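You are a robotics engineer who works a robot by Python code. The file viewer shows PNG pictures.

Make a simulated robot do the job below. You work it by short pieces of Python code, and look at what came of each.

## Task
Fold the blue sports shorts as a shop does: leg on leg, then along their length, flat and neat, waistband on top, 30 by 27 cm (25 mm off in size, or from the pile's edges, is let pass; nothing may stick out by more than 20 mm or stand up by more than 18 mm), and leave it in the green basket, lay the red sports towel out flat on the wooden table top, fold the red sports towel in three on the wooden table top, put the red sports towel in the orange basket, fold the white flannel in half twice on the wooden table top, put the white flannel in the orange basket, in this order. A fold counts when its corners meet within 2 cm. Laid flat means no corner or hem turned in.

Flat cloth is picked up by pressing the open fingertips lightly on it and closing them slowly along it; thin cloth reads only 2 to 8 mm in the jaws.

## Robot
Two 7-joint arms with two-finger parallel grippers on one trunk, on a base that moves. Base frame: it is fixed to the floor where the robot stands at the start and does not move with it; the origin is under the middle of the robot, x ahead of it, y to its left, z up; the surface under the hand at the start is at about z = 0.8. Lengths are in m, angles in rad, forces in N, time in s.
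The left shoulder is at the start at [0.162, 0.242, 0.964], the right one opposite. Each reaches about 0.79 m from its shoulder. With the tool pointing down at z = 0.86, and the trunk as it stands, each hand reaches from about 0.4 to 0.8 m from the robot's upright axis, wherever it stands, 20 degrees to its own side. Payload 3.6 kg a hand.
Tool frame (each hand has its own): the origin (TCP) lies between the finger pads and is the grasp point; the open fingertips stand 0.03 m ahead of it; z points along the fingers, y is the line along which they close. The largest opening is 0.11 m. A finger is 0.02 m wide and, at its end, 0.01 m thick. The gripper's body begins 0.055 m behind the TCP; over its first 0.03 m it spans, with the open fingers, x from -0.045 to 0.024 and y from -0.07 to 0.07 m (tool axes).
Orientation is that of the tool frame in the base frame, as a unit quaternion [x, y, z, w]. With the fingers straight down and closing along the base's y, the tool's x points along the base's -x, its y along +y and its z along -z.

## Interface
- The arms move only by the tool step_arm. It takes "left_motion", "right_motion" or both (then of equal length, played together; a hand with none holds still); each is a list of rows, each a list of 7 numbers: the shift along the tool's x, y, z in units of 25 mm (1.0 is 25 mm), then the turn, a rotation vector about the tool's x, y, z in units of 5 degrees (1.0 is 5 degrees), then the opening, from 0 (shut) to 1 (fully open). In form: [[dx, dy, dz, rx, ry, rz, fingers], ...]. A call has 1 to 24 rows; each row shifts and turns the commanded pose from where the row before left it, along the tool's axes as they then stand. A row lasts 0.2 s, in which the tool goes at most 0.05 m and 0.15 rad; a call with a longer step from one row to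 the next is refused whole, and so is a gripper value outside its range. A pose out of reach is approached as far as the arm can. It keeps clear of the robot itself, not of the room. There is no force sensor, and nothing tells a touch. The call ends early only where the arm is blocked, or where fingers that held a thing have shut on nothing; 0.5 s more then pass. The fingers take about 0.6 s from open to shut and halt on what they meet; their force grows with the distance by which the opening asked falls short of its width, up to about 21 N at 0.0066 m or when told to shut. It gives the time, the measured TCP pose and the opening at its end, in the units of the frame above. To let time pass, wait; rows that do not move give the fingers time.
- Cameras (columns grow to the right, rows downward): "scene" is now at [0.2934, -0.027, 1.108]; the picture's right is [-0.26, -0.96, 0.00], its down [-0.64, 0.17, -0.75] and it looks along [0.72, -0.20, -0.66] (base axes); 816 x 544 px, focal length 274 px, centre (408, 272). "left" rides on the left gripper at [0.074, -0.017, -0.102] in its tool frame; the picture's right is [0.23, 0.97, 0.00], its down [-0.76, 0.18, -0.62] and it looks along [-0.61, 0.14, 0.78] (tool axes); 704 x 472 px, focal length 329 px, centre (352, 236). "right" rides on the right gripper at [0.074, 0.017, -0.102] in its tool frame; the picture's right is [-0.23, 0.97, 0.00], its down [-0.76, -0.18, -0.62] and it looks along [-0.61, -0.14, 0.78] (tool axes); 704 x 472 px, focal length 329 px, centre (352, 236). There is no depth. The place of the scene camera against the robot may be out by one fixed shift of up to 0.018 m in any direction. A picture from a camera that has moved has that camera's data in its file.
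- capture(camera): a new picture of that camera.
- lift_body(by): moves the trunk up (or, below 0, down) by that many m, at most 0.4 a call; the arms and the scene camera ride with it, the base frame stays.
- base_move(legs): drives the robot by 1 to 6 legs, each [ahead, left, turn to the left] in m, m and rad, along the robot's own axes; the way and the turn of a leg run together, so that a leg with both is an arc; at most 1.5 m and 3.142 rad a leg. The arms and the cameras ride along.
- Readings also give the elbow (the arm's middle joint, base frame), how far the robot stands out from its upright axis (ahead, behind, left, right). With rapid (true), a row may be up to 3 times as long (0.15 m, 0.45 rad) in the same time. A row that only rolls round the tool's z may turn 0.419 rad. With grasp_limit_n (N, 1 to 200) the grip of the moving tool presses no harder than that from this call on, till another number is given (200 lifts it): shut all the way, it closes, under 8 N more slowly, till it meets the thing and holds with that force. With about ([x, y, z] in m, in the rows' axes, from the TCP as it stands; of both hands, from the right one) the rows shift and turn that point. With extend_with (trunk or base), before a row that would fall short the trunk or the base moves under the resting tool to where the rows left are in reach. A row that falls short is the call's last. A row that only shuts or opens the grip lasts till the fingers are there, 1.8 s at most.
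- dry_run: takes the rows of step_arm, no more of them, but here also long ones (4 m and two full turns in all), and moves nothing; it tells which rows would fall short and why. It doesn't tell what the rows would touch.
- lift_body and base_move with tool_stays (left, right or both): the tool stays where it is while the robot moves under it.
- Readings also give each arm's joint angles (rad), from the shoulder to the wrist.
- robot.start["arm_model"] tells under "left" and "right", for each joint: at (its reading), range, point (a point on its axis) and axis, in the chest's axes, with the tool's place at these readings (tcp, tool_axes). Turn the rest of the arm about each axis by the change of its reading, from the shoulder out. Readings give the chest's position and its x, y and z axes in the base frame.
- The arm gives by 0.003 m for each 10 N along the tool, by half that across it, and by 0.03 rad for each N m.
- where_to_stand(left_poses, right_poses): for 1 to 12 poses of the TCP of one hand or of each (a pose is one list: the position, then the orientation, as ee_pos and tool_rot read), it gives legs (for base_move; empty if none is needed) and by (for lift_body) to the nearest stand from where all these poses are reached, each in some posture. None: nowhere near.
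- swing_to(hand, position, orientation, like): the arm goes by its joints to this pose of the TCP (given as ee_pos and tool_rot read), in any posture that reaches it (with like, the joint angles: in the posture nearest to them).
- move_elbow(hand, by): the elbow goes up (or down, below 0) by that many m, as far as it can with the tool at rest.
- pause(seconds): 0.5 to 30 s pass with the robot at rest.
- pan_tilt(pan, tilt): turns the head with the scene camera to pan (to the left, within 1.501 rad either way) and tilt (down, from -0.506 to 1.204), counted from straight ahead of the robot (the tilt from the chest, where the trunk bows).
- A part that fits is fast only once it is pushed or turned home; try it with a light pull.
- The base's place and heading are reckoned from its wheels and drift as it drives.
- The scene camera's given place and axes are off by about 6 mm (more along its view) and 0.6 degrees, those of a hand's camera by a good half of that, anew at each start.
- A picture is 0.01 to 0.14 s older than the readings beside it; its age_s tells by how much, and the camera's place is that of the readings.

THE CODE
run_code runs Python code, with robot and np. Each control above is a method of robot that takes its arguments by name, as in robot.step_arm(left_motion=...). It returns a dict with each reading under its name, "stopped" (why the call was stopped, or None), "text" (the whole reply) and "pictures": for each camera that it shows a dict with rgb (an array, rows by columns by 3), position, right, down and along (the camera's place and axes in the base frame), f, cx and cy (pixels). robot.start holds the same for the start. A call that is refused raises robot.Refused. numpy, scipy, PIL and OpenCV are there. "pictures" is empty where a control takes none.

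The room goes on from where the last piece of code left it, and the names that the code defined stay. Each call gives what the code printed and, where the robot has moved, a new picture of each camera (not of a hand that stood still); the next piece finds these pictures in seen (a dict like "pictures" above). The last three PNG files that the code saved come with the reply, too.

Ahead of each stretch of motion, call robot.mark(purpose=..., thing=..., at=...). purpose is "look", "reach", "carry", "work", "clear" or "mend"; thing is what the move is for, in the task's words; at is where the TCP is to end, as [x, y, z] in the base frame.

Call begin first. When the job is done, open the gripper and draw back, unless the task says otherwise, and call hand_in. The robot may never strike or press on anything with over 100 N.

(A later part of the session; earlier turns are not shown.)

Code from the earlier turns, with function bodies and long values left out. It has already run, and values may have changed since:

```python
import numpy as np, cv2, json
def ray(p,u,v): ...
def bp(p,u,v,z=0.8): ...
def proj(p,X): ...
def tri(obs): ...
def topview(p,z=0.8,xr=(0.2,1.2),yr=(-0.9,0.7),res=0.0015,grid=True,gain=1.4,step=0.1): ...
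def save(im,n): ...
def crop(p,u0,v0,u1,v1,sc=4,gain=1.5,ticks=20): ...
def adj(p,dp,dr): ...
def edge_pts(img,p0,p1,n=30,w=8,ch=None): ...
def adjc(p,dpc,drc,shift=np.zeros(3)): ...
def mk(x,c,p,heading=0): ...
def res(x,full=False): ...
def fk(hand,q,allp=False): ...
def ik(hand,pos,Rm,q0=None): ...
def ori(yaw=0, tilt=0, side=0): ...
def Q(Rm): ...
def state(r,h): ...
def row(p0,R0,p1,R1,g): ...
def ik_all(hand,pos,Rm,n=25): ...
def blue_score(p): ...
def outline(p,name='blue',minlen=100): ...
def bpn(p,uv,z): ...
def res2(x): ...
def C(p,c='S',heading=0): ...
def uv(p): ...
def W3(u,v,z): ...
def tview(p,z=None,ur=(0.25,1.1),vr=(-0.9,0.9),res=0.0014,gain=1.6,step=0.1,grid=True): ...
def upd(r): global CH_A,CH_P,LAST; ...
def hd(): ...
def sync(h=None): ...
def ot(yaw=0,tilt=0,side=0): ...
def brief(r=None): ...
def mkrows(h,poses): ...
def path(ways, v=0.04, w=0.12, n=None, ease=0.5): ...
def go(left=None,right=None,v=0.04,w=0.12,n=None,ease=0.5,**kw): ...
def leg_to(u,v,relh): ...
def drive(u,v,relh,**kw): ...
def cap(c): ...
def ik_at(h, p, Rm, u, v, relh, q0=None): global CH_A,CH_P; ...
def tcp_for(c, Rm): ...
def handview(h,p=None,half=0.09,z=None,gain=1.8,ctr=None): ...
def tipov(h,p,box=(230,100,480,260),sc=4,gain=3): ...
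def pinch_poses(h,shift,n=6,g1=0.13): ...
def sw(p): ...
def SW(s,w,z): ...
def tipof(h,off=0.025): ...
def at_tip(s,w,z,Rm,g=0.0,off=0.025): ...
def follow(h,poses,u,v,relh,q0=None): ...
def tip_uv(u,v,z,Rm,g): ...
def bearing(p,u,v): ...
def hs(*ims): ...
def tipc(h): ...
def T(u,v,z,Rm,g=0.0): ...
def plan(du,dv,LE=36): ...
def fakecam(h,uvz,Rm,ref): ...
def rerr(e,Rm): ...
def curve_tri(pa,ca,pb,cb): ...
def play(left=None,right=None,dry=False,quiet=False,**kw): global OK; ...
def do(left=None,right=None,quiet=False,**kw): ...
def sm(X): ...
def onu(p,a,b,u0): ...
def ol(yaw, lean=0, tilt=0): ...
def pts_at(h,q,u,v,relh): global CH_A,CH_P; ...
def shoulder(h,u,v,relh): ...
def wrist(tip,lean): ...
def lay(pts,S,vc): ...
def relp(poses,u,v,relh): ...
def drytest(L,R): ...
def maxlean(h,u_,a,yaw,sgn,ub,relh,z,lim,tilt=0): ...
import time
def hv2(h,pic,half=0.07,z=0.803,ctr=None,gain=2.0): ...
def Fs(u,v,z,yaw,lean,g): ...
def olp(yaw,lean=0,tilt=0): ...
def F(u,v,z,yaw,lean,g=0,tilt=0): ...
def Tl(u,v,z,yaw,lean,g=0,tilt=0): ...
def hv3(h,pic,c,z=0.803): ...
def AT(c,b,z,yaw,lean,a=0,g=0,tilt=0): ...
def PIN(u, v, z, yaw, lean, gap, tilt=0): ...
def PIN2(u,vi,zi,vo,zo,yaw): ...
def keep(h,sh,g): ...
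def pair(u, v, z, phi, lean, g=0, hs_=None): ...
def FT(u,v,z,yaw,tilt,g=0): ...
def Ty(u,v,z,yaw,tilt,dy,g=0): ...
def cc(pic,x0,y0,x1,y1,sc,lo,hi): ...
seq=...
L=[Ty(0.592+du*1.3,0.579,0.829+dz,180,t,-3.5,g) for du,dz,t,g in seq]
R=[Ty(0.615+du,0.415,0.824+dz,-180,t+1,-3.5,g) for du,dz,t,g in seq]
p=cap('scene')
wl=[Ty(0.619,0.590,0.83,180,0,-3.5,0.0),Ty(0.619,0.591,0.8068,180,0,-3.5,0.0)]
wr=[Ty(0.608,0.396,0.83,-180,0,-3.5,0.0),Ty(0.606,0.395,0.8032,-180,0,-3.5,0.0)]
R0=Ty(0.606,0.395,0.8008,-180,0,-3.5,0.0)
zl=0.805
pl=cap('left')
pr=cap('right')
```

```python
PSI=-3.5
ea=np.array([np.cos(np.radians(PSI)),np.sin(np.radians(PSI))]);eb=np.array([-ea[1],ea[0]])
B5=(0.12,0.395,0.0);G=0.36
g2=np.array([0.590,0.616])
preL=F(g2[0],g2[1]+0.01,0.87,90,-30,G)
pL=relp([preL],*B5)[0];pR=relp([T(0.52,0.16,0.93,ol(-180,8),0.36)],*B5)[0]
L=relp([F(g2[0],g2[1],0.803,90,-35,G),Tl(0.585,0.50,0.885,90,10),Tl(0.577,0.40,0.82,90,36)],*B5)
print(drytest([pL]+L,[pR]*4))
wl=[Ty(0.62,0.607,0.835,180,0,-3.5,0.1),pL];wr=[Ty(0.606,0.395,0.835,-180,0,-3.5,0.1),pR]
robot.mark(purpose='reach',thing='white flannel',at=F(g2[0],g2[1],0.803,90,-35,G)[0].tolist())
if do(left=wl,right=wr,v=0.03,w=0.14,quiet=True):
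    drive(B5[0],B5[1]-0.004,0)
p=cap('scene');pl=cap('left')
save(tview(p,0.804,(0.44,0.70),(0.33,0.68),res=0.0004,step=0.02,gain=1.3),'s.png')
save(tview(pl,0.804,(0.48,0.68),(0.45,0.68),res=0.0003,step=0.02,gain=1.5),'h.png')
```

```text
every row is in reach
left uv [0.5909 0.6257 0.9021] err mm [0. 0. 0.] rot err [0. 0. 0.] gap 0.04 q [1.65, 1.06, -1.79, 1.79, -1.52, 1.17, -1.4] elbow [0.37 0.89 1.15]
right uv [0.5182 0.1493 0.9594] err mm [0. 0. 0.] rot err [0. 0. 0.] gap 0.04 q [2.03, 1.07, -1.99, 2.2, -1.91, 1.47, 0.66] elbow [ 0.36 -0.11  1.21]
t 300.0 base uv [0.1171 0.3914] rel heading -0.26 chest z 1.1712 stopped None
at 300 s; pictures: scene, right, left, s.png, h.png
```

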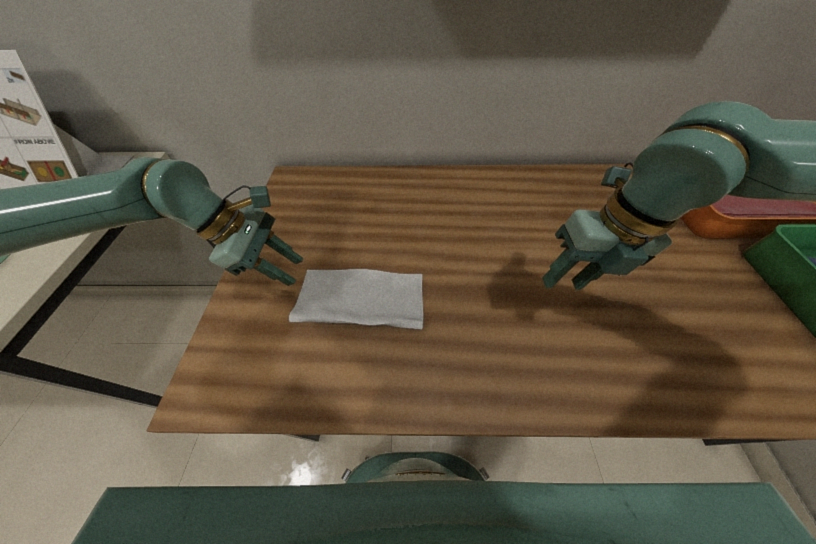

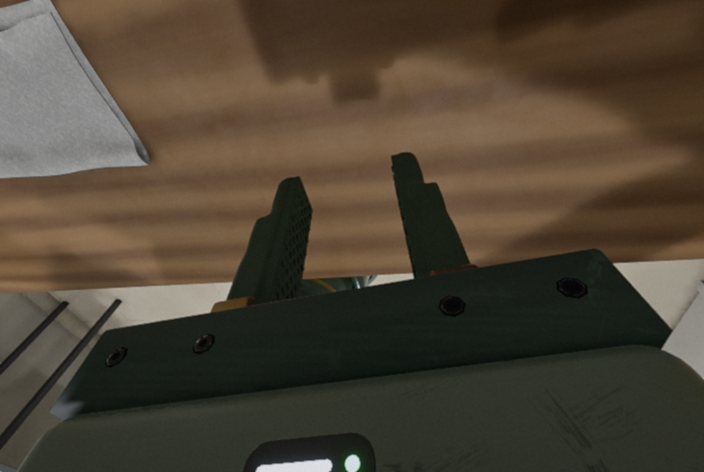

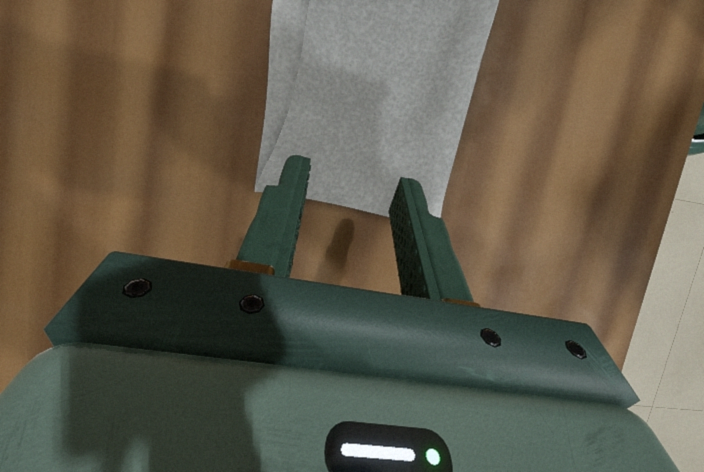

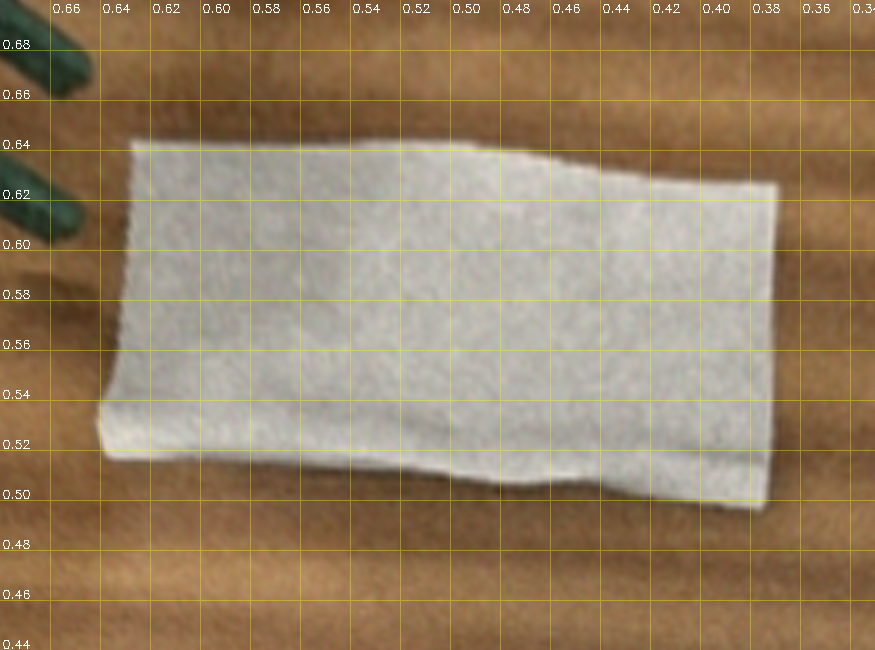

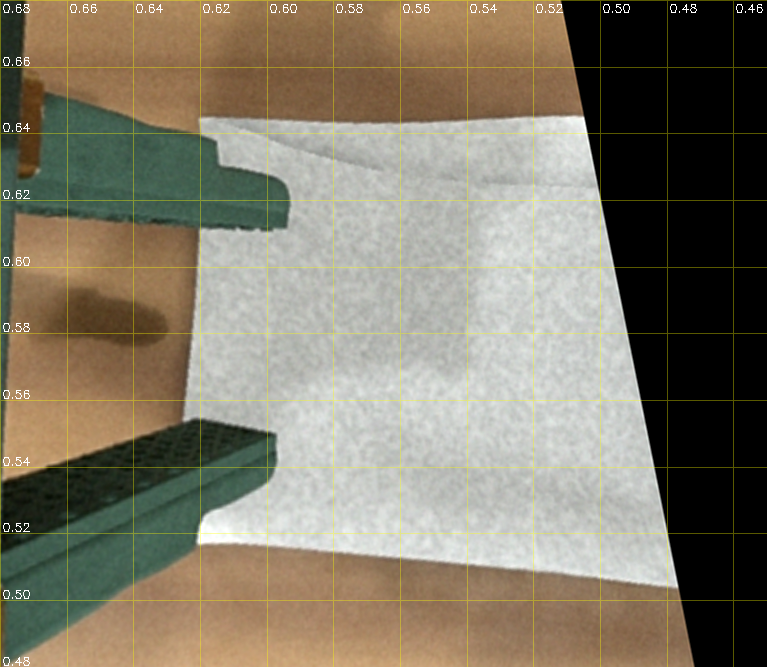

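```python
import inspect
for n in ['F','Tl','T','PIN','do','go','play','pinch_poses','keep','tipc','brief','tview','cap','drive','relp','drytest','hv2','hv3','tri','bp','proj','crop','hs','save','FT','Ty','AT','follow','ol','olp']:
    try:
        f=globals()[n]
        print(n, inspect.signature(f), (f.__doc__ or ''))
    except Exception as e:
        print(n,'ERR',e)
brief()
ps=cap('scene'); pl=cap('left'); pr=cap('right')
from PIL import Image
Image.fromarray(ps['rgb']).save('s.png'); Image.fromarray(pl['rgb']).save('l.png')
```

```text
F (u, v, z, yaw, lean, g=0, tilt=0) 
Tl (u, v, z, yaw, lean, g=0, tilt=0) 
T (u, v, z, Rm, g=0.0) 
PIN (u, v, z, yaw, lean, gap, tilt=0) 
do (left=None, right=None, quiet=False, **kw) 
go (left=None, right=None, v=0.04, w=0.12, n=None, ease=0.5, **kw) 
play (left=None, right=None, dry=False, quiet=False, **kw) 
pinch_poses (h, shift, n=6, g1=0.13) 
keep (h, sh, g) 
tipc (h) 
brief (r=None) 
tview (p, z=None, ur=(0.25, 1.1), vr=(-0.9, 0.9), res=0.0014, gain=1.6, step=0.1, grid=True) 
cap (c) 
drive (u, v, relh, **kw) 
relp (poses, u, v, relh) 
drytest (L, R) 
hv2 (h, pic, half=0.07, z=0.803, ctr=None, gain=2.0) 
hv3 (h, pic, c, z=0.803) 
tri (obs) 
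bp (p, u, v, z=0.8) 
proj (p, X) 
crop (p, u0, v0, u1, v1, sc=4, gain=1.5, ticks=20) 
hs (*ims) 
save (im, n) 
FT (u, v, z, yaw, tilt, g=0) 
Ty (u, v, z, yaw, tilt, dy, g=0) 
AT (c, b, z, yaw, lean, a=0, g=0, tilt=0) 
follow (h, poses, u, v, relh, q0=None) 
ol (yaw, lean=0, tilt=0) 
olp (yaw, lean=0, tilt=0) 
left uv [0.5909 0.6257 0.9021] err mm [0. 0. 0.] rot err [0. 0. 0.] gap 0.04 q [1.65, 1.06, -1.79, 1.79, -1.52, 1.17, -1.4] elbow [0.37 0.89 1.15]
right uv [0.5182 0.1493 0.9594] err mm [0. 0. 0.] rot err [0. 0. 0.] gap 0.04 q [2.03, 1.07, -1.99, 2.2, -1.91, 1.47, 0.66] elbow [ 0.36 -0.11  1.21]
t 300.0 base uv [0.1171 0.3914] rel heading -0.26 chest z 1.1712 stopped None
at 300 s; pictures: s.png, l.png
```

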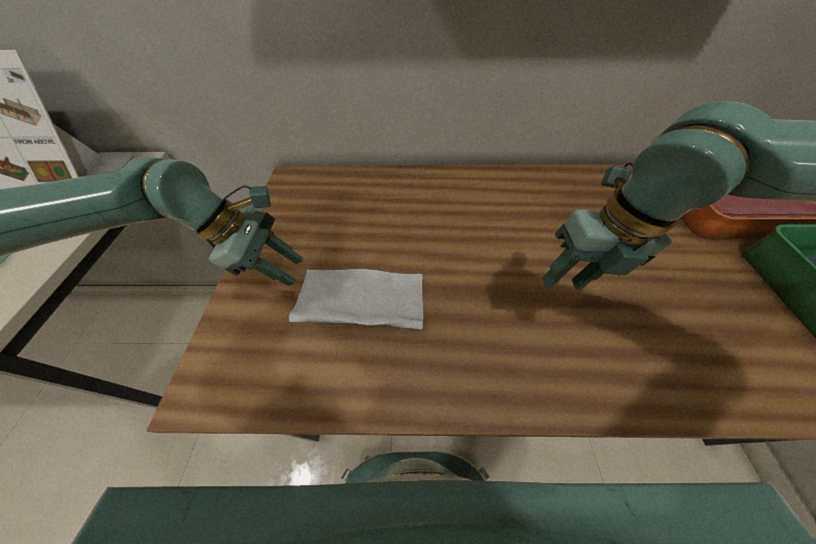

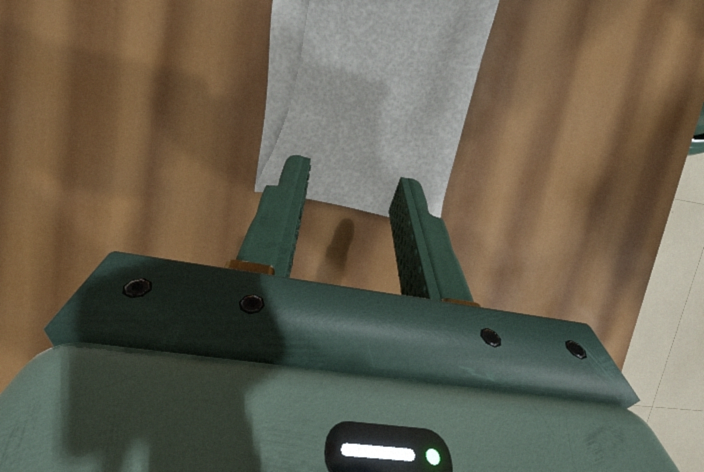

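```python
im=tview(ps,0.803,(0.45,0.72),(0.3,0.7),res=0.0005,step=0.05,gain=1.3)
save(im,'a.png')
im2=tview(pl,0.803,(0.45,0.72),(0.3,0.7),res=0.0005,step=0.05,gain=1.3)
save(im2,'b.png')
print(tipc('left'), G, g2, PSI)
print(F(0.590,0.613,0.803,90,-35,G))
```

```text
[0.58999579 0.61068639 0.87612725] 0.36 [0.59  0.616] -3.5
(array([0.76472783, 0.38836043, 0.83331033]), array([[-3.20888425e-01, -9.20079181e-01, -2.24688494e-01],
       [-7.53684742e-01,  3.91732436e-01, -5.27735738e-01],
       [ 5.73576436e-01,  2.21414522e-17, -8.19152044e-01]]), 0.36)
at 300 s; pictures: a.png, b.png
```

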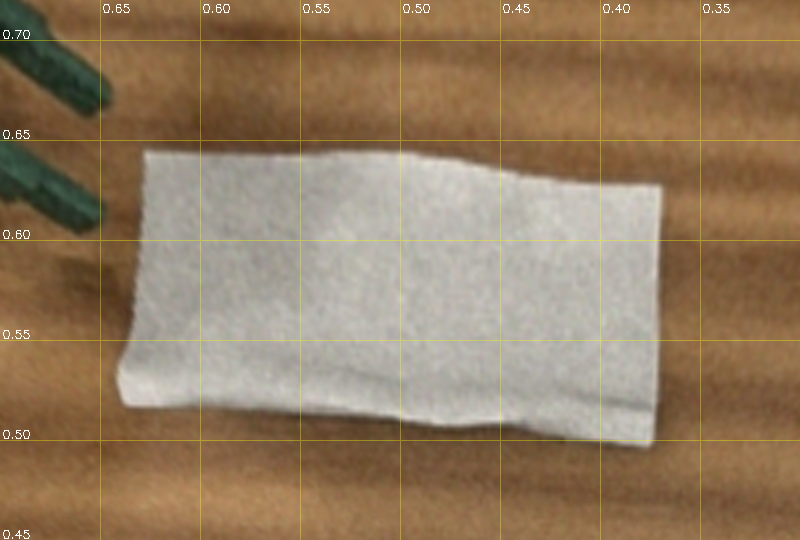

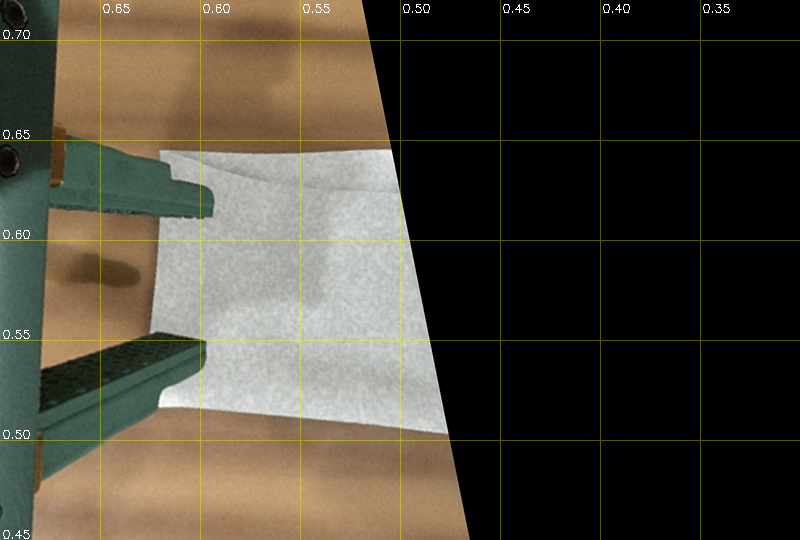

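```python
tg=F(0.590,0.6135,0.8045,90,-35,G)
robot.mark(purpose="reach",thing="white flannel",at=[float(x) for x in tg[0]])
do(left=[F(0.590,0.6135,0.82,90,-35,G),tg],v=0.025)
brief()
pl=cap('left'); ps=cap('scene')
Image.fromarray(pl['rgb']).save('l.png')
save(tview(ps,0.803,(0.45,0.72),(0.3,0.7),res=0.0005,step=0.05,gain=1.3),'a.png')
```

```text
left uv [0.5905 0.6233 0.8363] err mm [-0.1  0.8  1.5] rot err [-0.1 -0.  -0.2] gap 0.04 q [1.45, 1.01, -1.76, 1.66, -1.4, 1.02, -1.55] elbow [0.38 0.88 1.11]
right uv [0.518  0.1503 0.9599] err mm [-0.2  1.   0.5] rot err [0. 0. 0.] gap 0.04 q [2.03, 1.07, -1.99, 2.2, -1.91, 1.47, 0.66] elbow [ 0.36 -0.11  1.21]
t 301.2 base uv [0.117  0.3919] rel heading -0.26 chest z 1.1713 stopped None
left uv [0.5905 0.6233 0.8363] err mm [-0.1  0.8  1.5] rot err [-0.1 -0.  -0.2] gap 0.04 q [1.45, 1.01, -1.76, 1.66, -1.4, 1.02, -1.55] elbow [0.38 0.88 1.11]
right uv [0.518  0.1503 0.9599] err mm [-0.2  1.   0.5] rot err [0. 0. 0.] gap 0.04 q [2.03, 1.07, -1.99, 2.2, -1.91, 1.47, 0.66] elbow [ 0.36 -0.11  1.21]
t 301.2 base uv [0.117  0.3919] rel heading -0.26 chest z 1.1713 stopped None
at 301 s; pictures: scene, left, l.png, a.png
```

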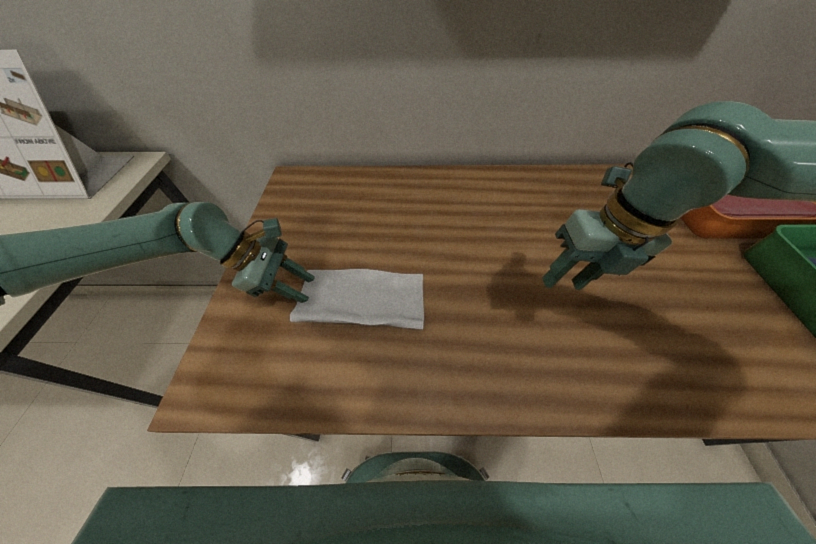

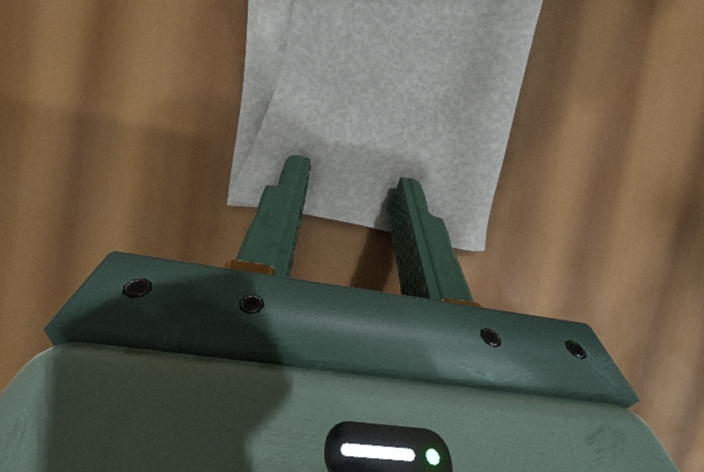

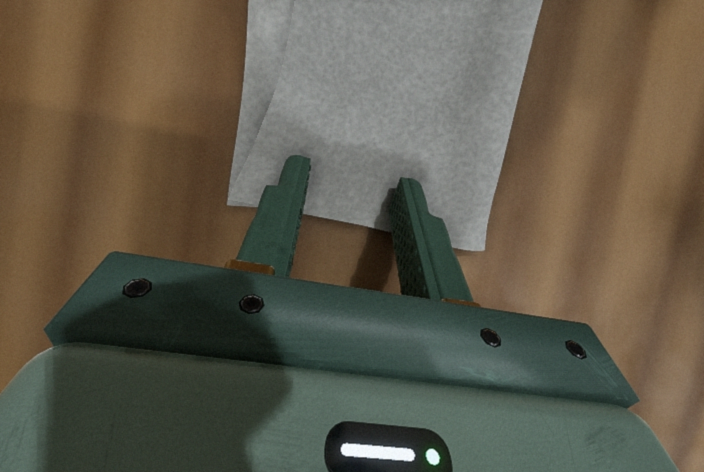

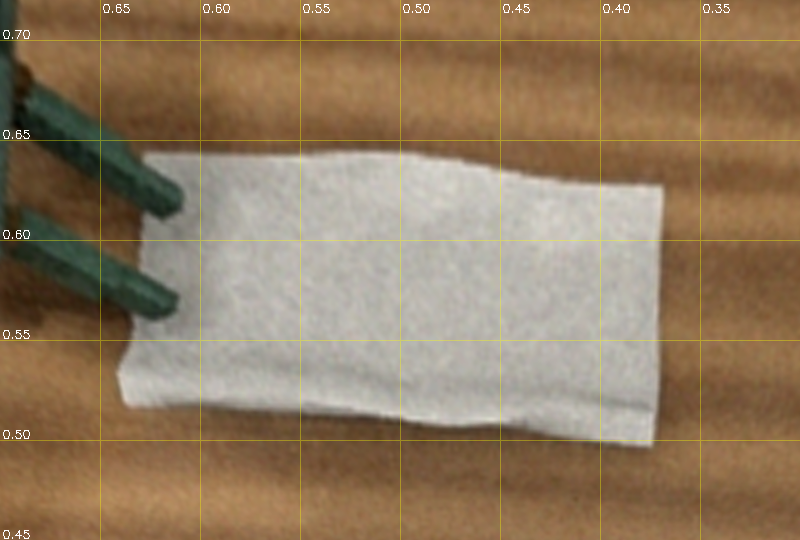

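```python
import dis
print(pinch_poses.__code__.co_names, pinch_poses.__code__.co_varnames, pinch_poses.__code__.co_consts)
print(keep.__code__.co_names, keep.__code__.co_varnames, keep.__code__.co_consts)
try:
    for p in pinch_poses('left',np.array([0,0,0.0])): print(p[0],p[2])
except Exception as e: print('E',e)
print(keep('left',np.array([0,0,-0.001]),G))
print(tg)
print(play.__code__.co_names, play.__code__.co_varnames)
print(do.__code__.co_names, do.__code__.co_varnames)
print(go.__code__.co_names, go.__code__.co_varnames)
```

```text
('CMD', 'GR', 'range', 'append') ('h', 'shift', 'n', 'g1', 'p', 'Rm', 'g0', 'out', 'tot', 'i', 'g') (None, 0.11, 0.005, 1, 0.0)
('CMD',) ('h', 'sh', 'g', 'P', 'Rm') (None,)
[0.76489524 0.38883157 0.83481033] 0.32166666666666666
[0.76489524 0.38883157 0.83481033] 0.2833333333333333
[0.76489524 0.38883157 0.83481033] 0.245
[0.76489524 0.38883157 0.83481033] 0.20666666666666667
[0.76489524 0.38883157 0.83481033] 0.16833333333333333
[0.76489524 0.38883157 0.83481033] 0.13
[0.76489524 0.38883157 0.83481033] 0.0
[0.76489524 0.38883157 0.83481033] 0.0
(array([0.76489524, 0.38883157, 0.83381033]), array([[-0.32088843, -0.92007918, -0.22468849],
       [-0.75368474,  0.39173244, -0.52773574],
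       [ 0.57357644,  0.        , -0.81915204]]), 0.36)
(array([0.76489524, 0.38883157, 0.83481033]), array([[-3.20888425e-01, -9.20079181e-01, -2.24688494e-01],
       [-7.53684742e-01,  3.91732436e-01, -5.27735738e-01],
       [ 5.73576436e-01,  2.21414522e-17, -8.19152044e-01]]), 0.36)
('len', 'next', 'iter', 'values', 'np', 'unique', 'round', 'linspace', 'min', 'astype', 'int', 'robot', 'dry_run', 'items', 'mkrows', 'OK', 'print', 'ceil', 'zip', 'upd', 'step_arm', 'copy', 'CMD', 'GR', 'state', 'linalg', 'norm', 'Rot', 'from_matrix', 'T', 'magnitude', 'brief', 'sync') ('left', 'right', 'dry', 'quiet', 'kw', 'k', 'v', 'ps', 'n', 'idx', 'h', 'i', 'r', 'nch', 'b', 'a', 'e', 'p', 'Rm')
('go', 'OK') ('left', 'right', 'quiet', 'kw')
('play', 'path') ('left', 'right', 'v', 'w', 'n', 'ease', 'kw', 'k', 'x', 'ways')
at 301 s; pictures: none, as the robot has not moved
```

```python
robot.mark(purpose="reach",thing="white flannel",at=[float(x) for x in tg[0]])
p0=keep('left',np.array([0,0,-0.0013]),G)
rows=[p0]+[(p0[0],p0[1],p[2]) for p in pinch_poses('left',np.zeros(3))]
play(left=rows)
pl=cap('left'); ps=cap('scene')
save(tview(ps,0.803,(0.45,0.72),(0.3,0.7),res=0.0005,step=0.05,gain=1.3),'a.png')
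```

```text
left uv [0.5906 0.6231 0.836 ] err mm [0.  0.6 2.5] rot err [-0.3 -0.   0.1] gap 0.0036 q [1.45, 1.02, -1.75, 1.66, -1.4, 1.02, -1.55] elbow [0.38 0.88 1.11]
right uv [0.5179 0.1503 0.9598] err mm [-0.3  0.9  0.4] rot err [0. 0. 0.] gap 0.04 q [2.03, 1.07, -1.99, 2.2, -1.91, 1.47, 0.66] elbow [ 0.36 -0.11  1.21]
t 308.8 base uv [0.117  0.3919] rel heading -0.26 chest z 1.1712 stopped None
at 309 s; pictures: scene, left, a.png
```

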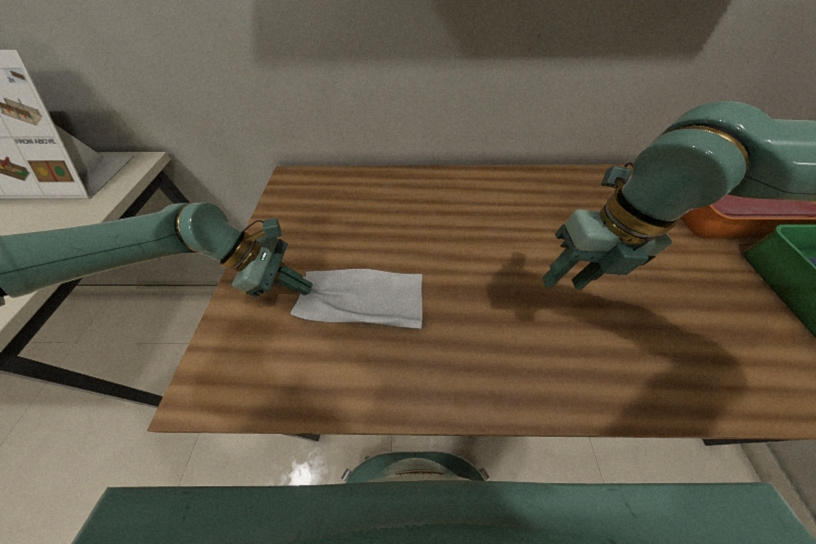

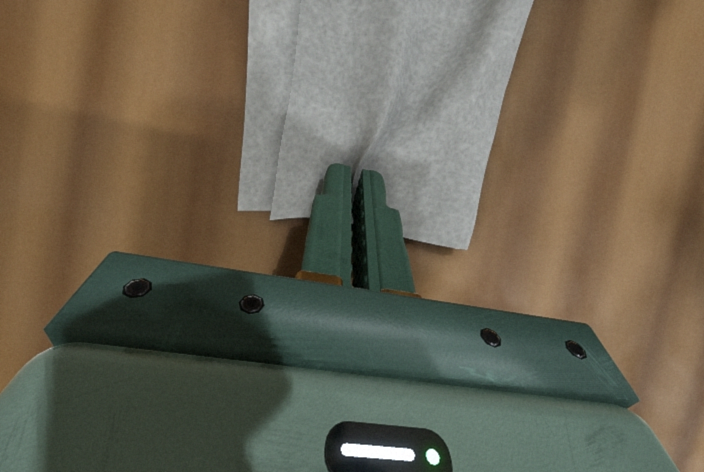

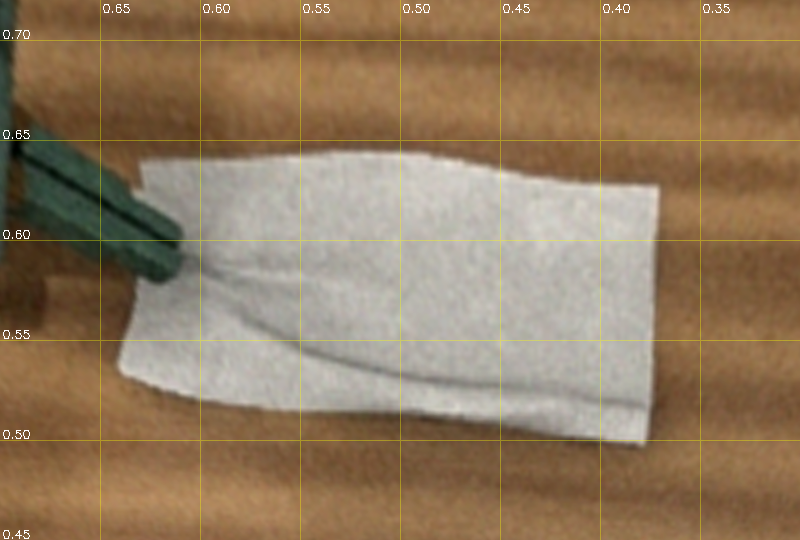

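```python
save(crop(pl,220,120,500,300,sc=4,gain=1.5),'a.png')
save(crop(ps,270,255,350,335,sc=10,gain=1.3),'b.png')
```

```text
at 309 s; pictures: a.png, b.png
```

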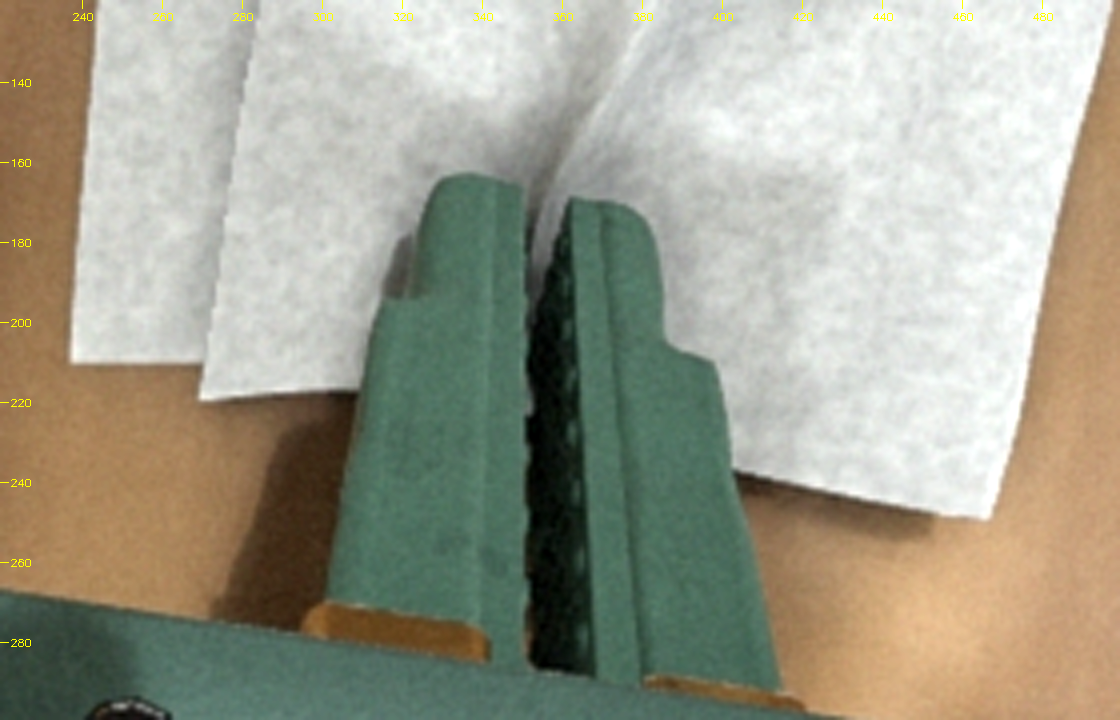

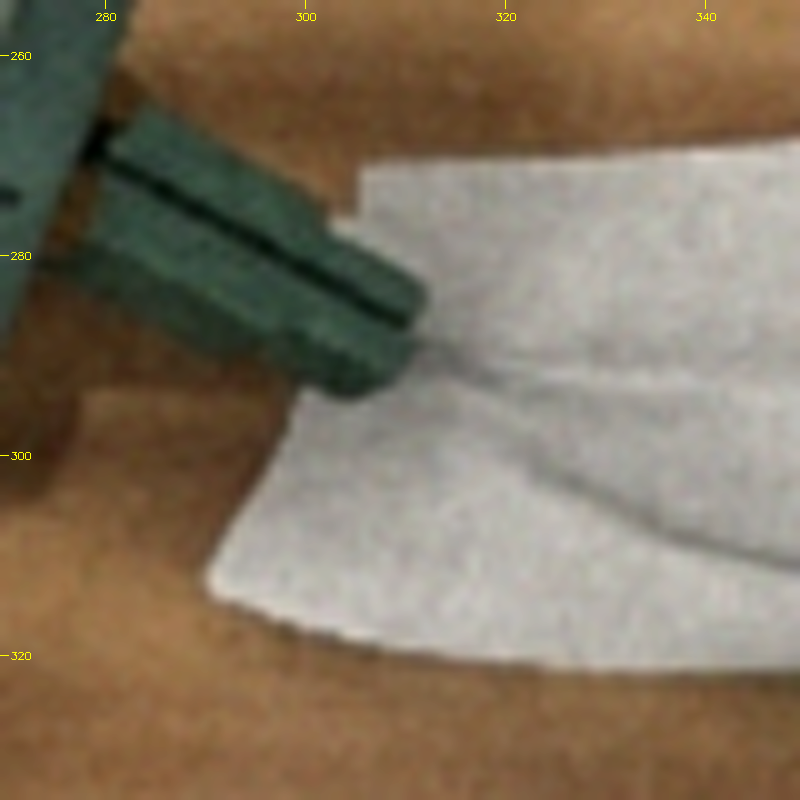

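```python
tg=F(0.589,0.606,0.828,90,-33,0)
robot.mark(purpose="work",thing="white flannel",at=[float(x) for x in tg[0]])
do(left=[tg],v=0.012)
pl=cap('left'); ps=cap('scene')
save(crop(ps,270,240,370,335,sc=8,gain=1.3),'b.png')
```

```text
left uv [0.5896 0.6141 0.8585] err mm [ 0.1  0.1 -0.1] rot err [-0.2  0.  -0. ] gap 0.0022 q [1.52, 1.02, -1.76, 1.73, -1.48, 1.05, -1.44] elbow [0.38 0.88 1.12]
right uv [0.5182 0.1505 0.9598] err mm [0.  1.2 0.4] rot err [0. 0. 0.] gap 0.04 q [2.03, 1.07, -1.99, 2.2, -1.91, 1.47, 0.66] elbow [ 0.36 -0.11  1.21]
t 310.3 base uv [0.117  0.3919] rel heading -0.26 chest z 1.1712 stopped None
at 310 s; pictures: scene, left, b.png
```

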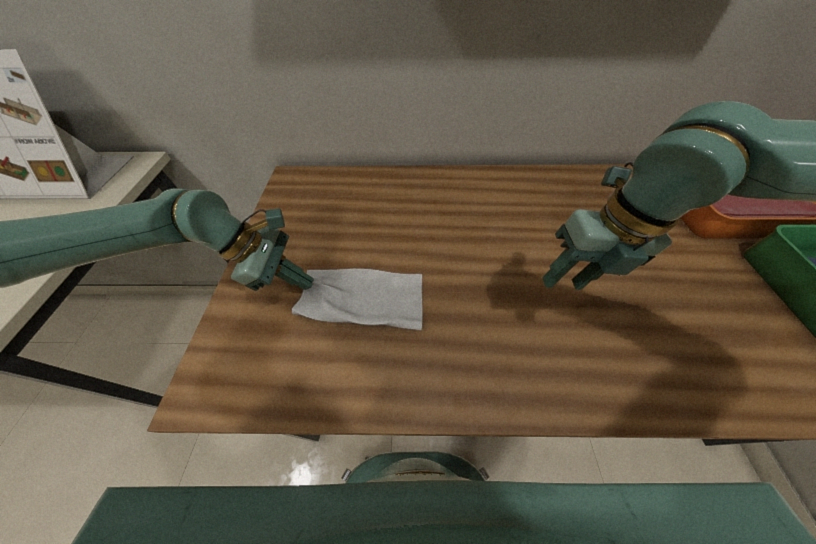

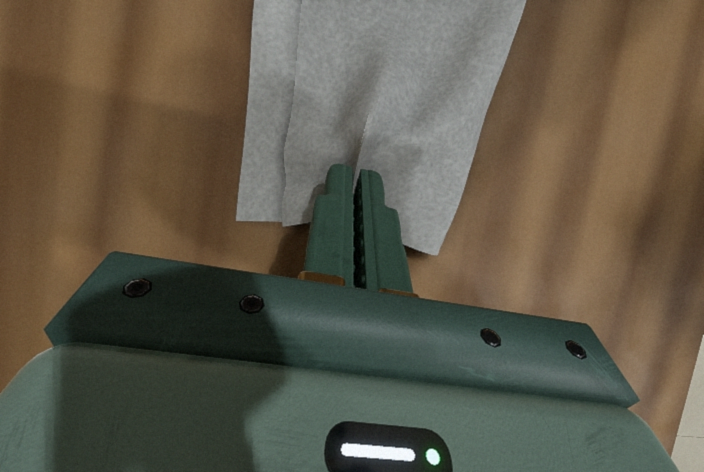

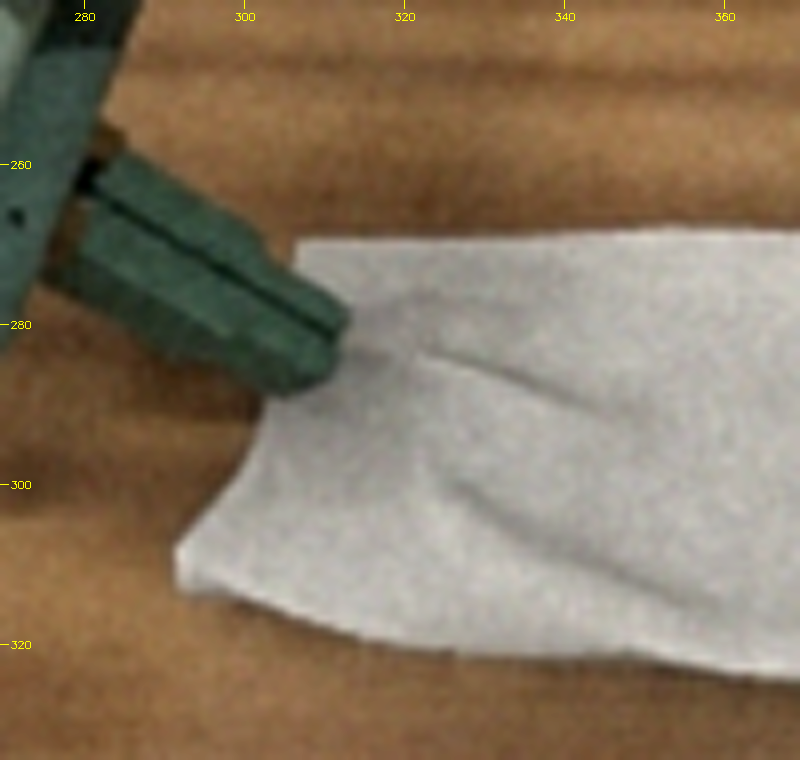

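```python
def PINL(u,v,z,yaw,lean,gap,tilt=0):
    # point = bottom edge of the -v finger's inner face
    Rm=olp(yaw,lean,tilt)
    y=Rm[:,1].copy()
    ev=W3(0,1,0)-W3(0,0,0)
    if y@ev<0: y=-y
    c=W3(u,v,z)+y*gap/2
    return (c-0.03*Rm[:,2],Rm,gap/0.11)
print(PINL(0.59,0.59,0.803,180,-4,0.045)); print(PIN(0.59,0.635,0.800,180,-4,0.045))
seq=[F(0.590,0.6135,0.8045,90,-35,0),F(0.590,0.6135,0.8045,90,-35,G),F(0.590,0.615,0.835,100,-30,G),PINL(0.59,0.592,0.84,170,-8,0.045),PINL(0.59,0.592,0.803,180,-4,0.045),
     PINL(0.59,0.592,0.803,180,-8,0.0),Tl(0.587,0.56,0.86,180,-10),Tl(0.585,0.50,0.885,180,5),Tl(0.58,0.44,0.85,180,22),Tl(0.577,0.40,0.818,180,32),Tl(0.577,0.37,0.88,180,25,0.3)]
r=robot.dry_run
go(left=seq,dry=True)
print(OK)
```

```text
(array([0.7631072 , 0.38096962, 0.8313574 ]), array([[ 9.20079181e-01, -3.90778195e-01, -2.73258734e-02],
       [-3.91732436e-01, -9.17837914e-01, -6.41814792e-02],
       [-1.32557265e-17,  6.97564737e-02, -9.97564050e-01]]), 0.40909090909090906)
(array([0.76058964, 0.38206941, 0.83149644]), array([[ 9.20079181e-01, -3.90778195e-01, -2.73258734e-02],
       [-3.91732436e-01, -9.17837914e-01, -6.41814792e-02],
       [-1.32557265e-17,  6.97564737e-02, -9.97564050e-01]]), 0.40909090909090906)
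True
at 310 s; pictures: scene
```

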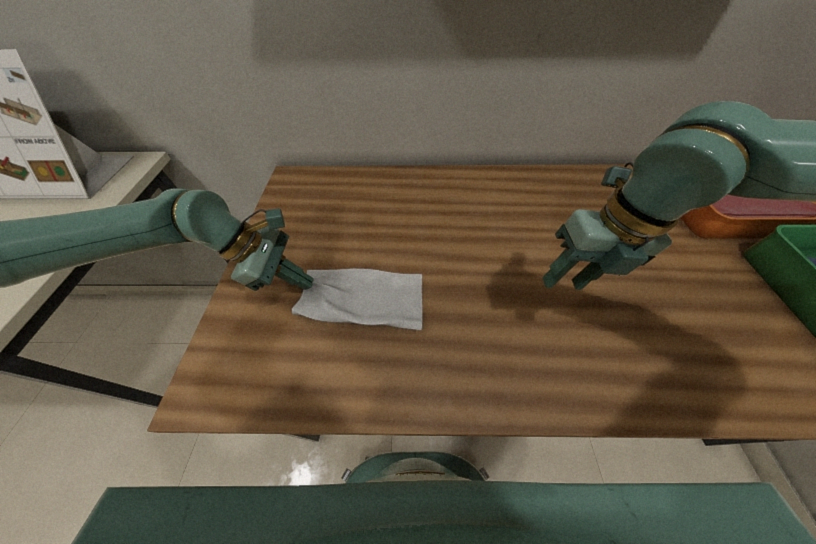

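```python
hov=PINL(0.59,0.592,0.83,180,-4,0.045)
robot.mark(purpose="mend",thing="white flannel",at=[float(x) for x in hov[0]])
lo=F(0.590,0.6125,0.8048,90,-35,0)
do(left=[lo],v=0.012,quiet=True)
rows=[(lo[0]+np.array([0,0,-0.00005*i]),lo[1],g) for i,g in enumerate([0.12,0.18,0.24,0.30,0.36,0.385,0.385])]
play(left=rows)
pl1=cap('left')
do(left=[F(0.590,0.6135,0.83,92,-33,0.385),PINL(0.59,0.592,0.842,150,-14,0.045),hov],v=0.03,w=0.14)
pl=cap('left'); ps=cap('scene')
Image.fromarray(pl1['rgb']).save('l1.png')
save(tview(ps,0.803,(0.45,0.72),(0.3,0.7),res=0.0005,step=0.05,gain=1.3),'a.png')
save(tview(pl,0.803,(0.45,0.72),(0.4,0.7),res=0.0004,step=0.05,gain=1.5),'b.png')
```

```text
left uv [0.5906 0.6215 0.8361] err mm [0.  0.  1.3] rot err [-0.3 -0.1 -0.3] gap 0.0416 q [1.44, 1.01, -1.74, 1.66, -1.41, 1.02, -1.55] elbow [0.38 0.88 1.11]
right uv [0.518  0.1503 0.9598] err mm [-0.2  1.   0.4] rot err [0. 0. 0.] gap 0.04 q [2.03, 1.07, -1.99, 2.2, -1.91, 1.47, 0.66] elbow [ 0.36 -0.11  1.21]
t 313.0 base uv [0.117  0.3919] rel heading -0.26 chest z 1.1712 stopped None
left uv [0.5909 0.6167 0.8583] err mm [-0.6  0.2 -0.1] rot err [-0.1 -0.2 -0. ] gap 0.0452 q [1.72, 0.84, -1.94, 1.84, -2.03, 1.35, 0.57] elbow [0.43 0.85 1.15]
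right uv [0.5182 0.1506 0.9598] err mm [-0.   1.3  0.4] rot err [0. 0. 0.] gap 0.04 q [2.03, 1.07, -1.99, 2.2, -1.91, 1.47, 0.66] elbow [ 0.36 -0.11  1.21]
t 316.5 base uv [0.117  0.3919] rel heading -0.26 chest z 1.1704 stopped None
at 316 s; pictures: scene, left, l1.png, a.png, b.png
```

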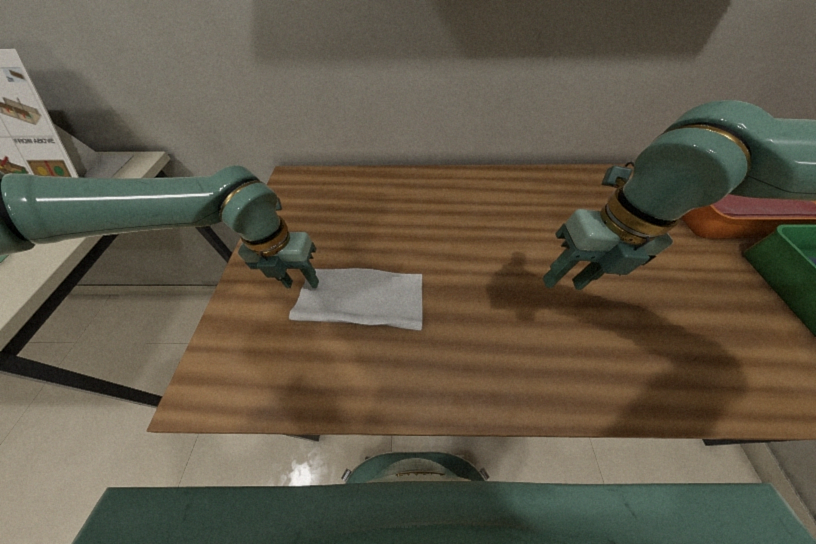

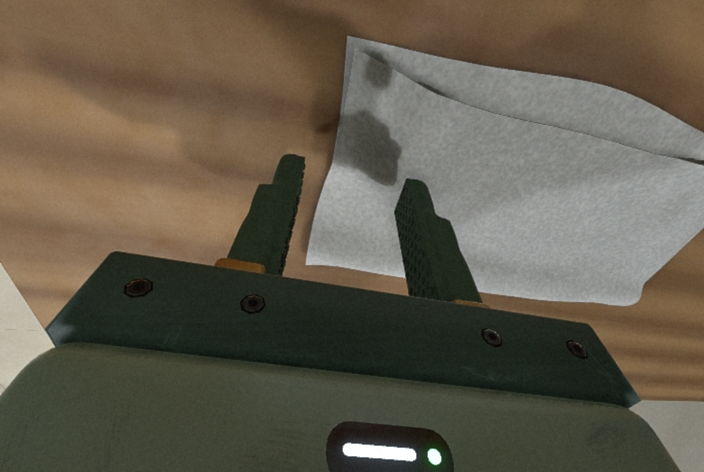

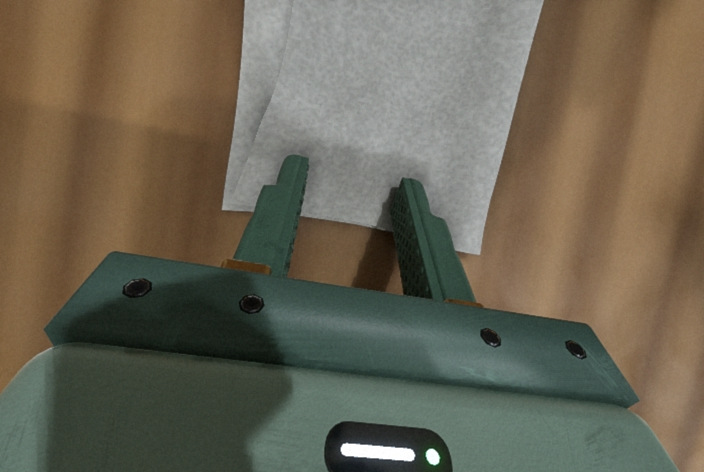

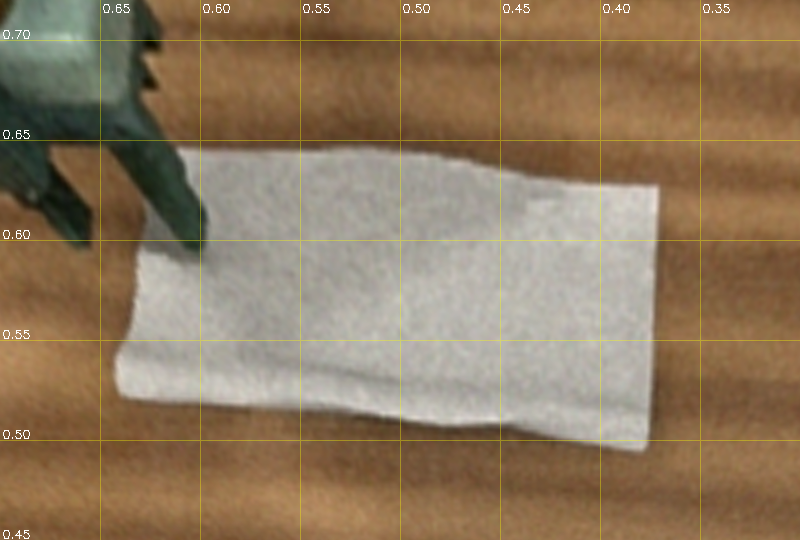

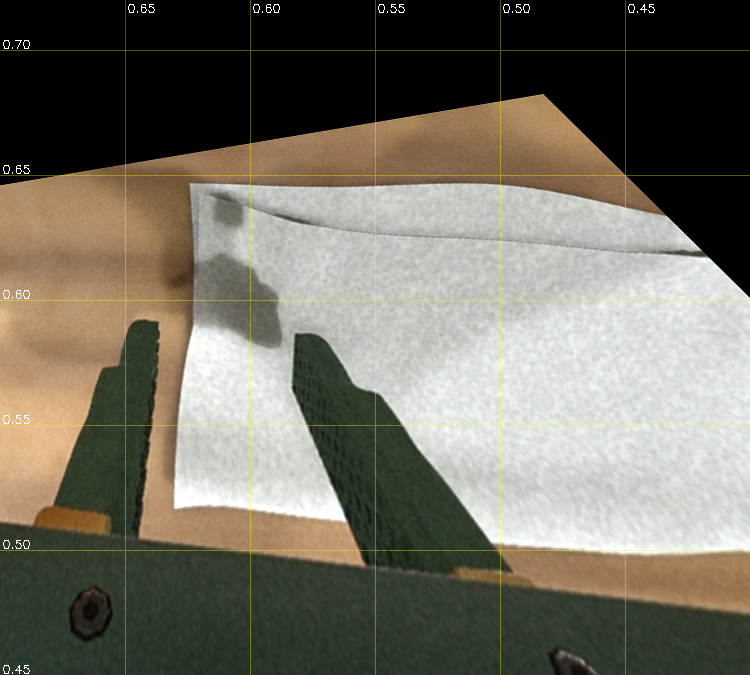

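```python
tg=PINL(0.59,0.592,0.8042,180,-4.3,0.045)
robot.mark(purpose="reach",thing="white flannel",at=[float(x) for x in tg[0]])
do(left=[tg],v=0.012)
pl=cap('left'); ps=cap('scene')
save(crop(pl,240,90,480,290,sc=4,gain=2.0),'a.png')
save(crop(ps,270,250,350,335,sc=9,gain=1.5),'b.png')
```

```text
left uv [0.5906 0.6167 0.8351] err mm [-0.9  0.   2.7] rot err [ 0.3 -0.3 -0. ] gap 0.0452 q [1.67, 0.82, -1.95, 1.8, -2.05, 1.31, 0.58] elbow [0.43 0.84 1.14]
right uv [0.5173 0.1502 0.9599] err mm [-0.9  0.8  0.5] rot err [0. 0. 0.] gap 0.04 q [2.03, 1.07, -1.99, 2.2, -1.91, 1.47, 0.66] elbow [ 0.36 -0.11  1.21]
t 317.4 base uv [0.117  0.3919] rel heading -0.26 chest z 1.1705 stopped None
at 317 s; pictures: scene, left, a.png, b.png
```

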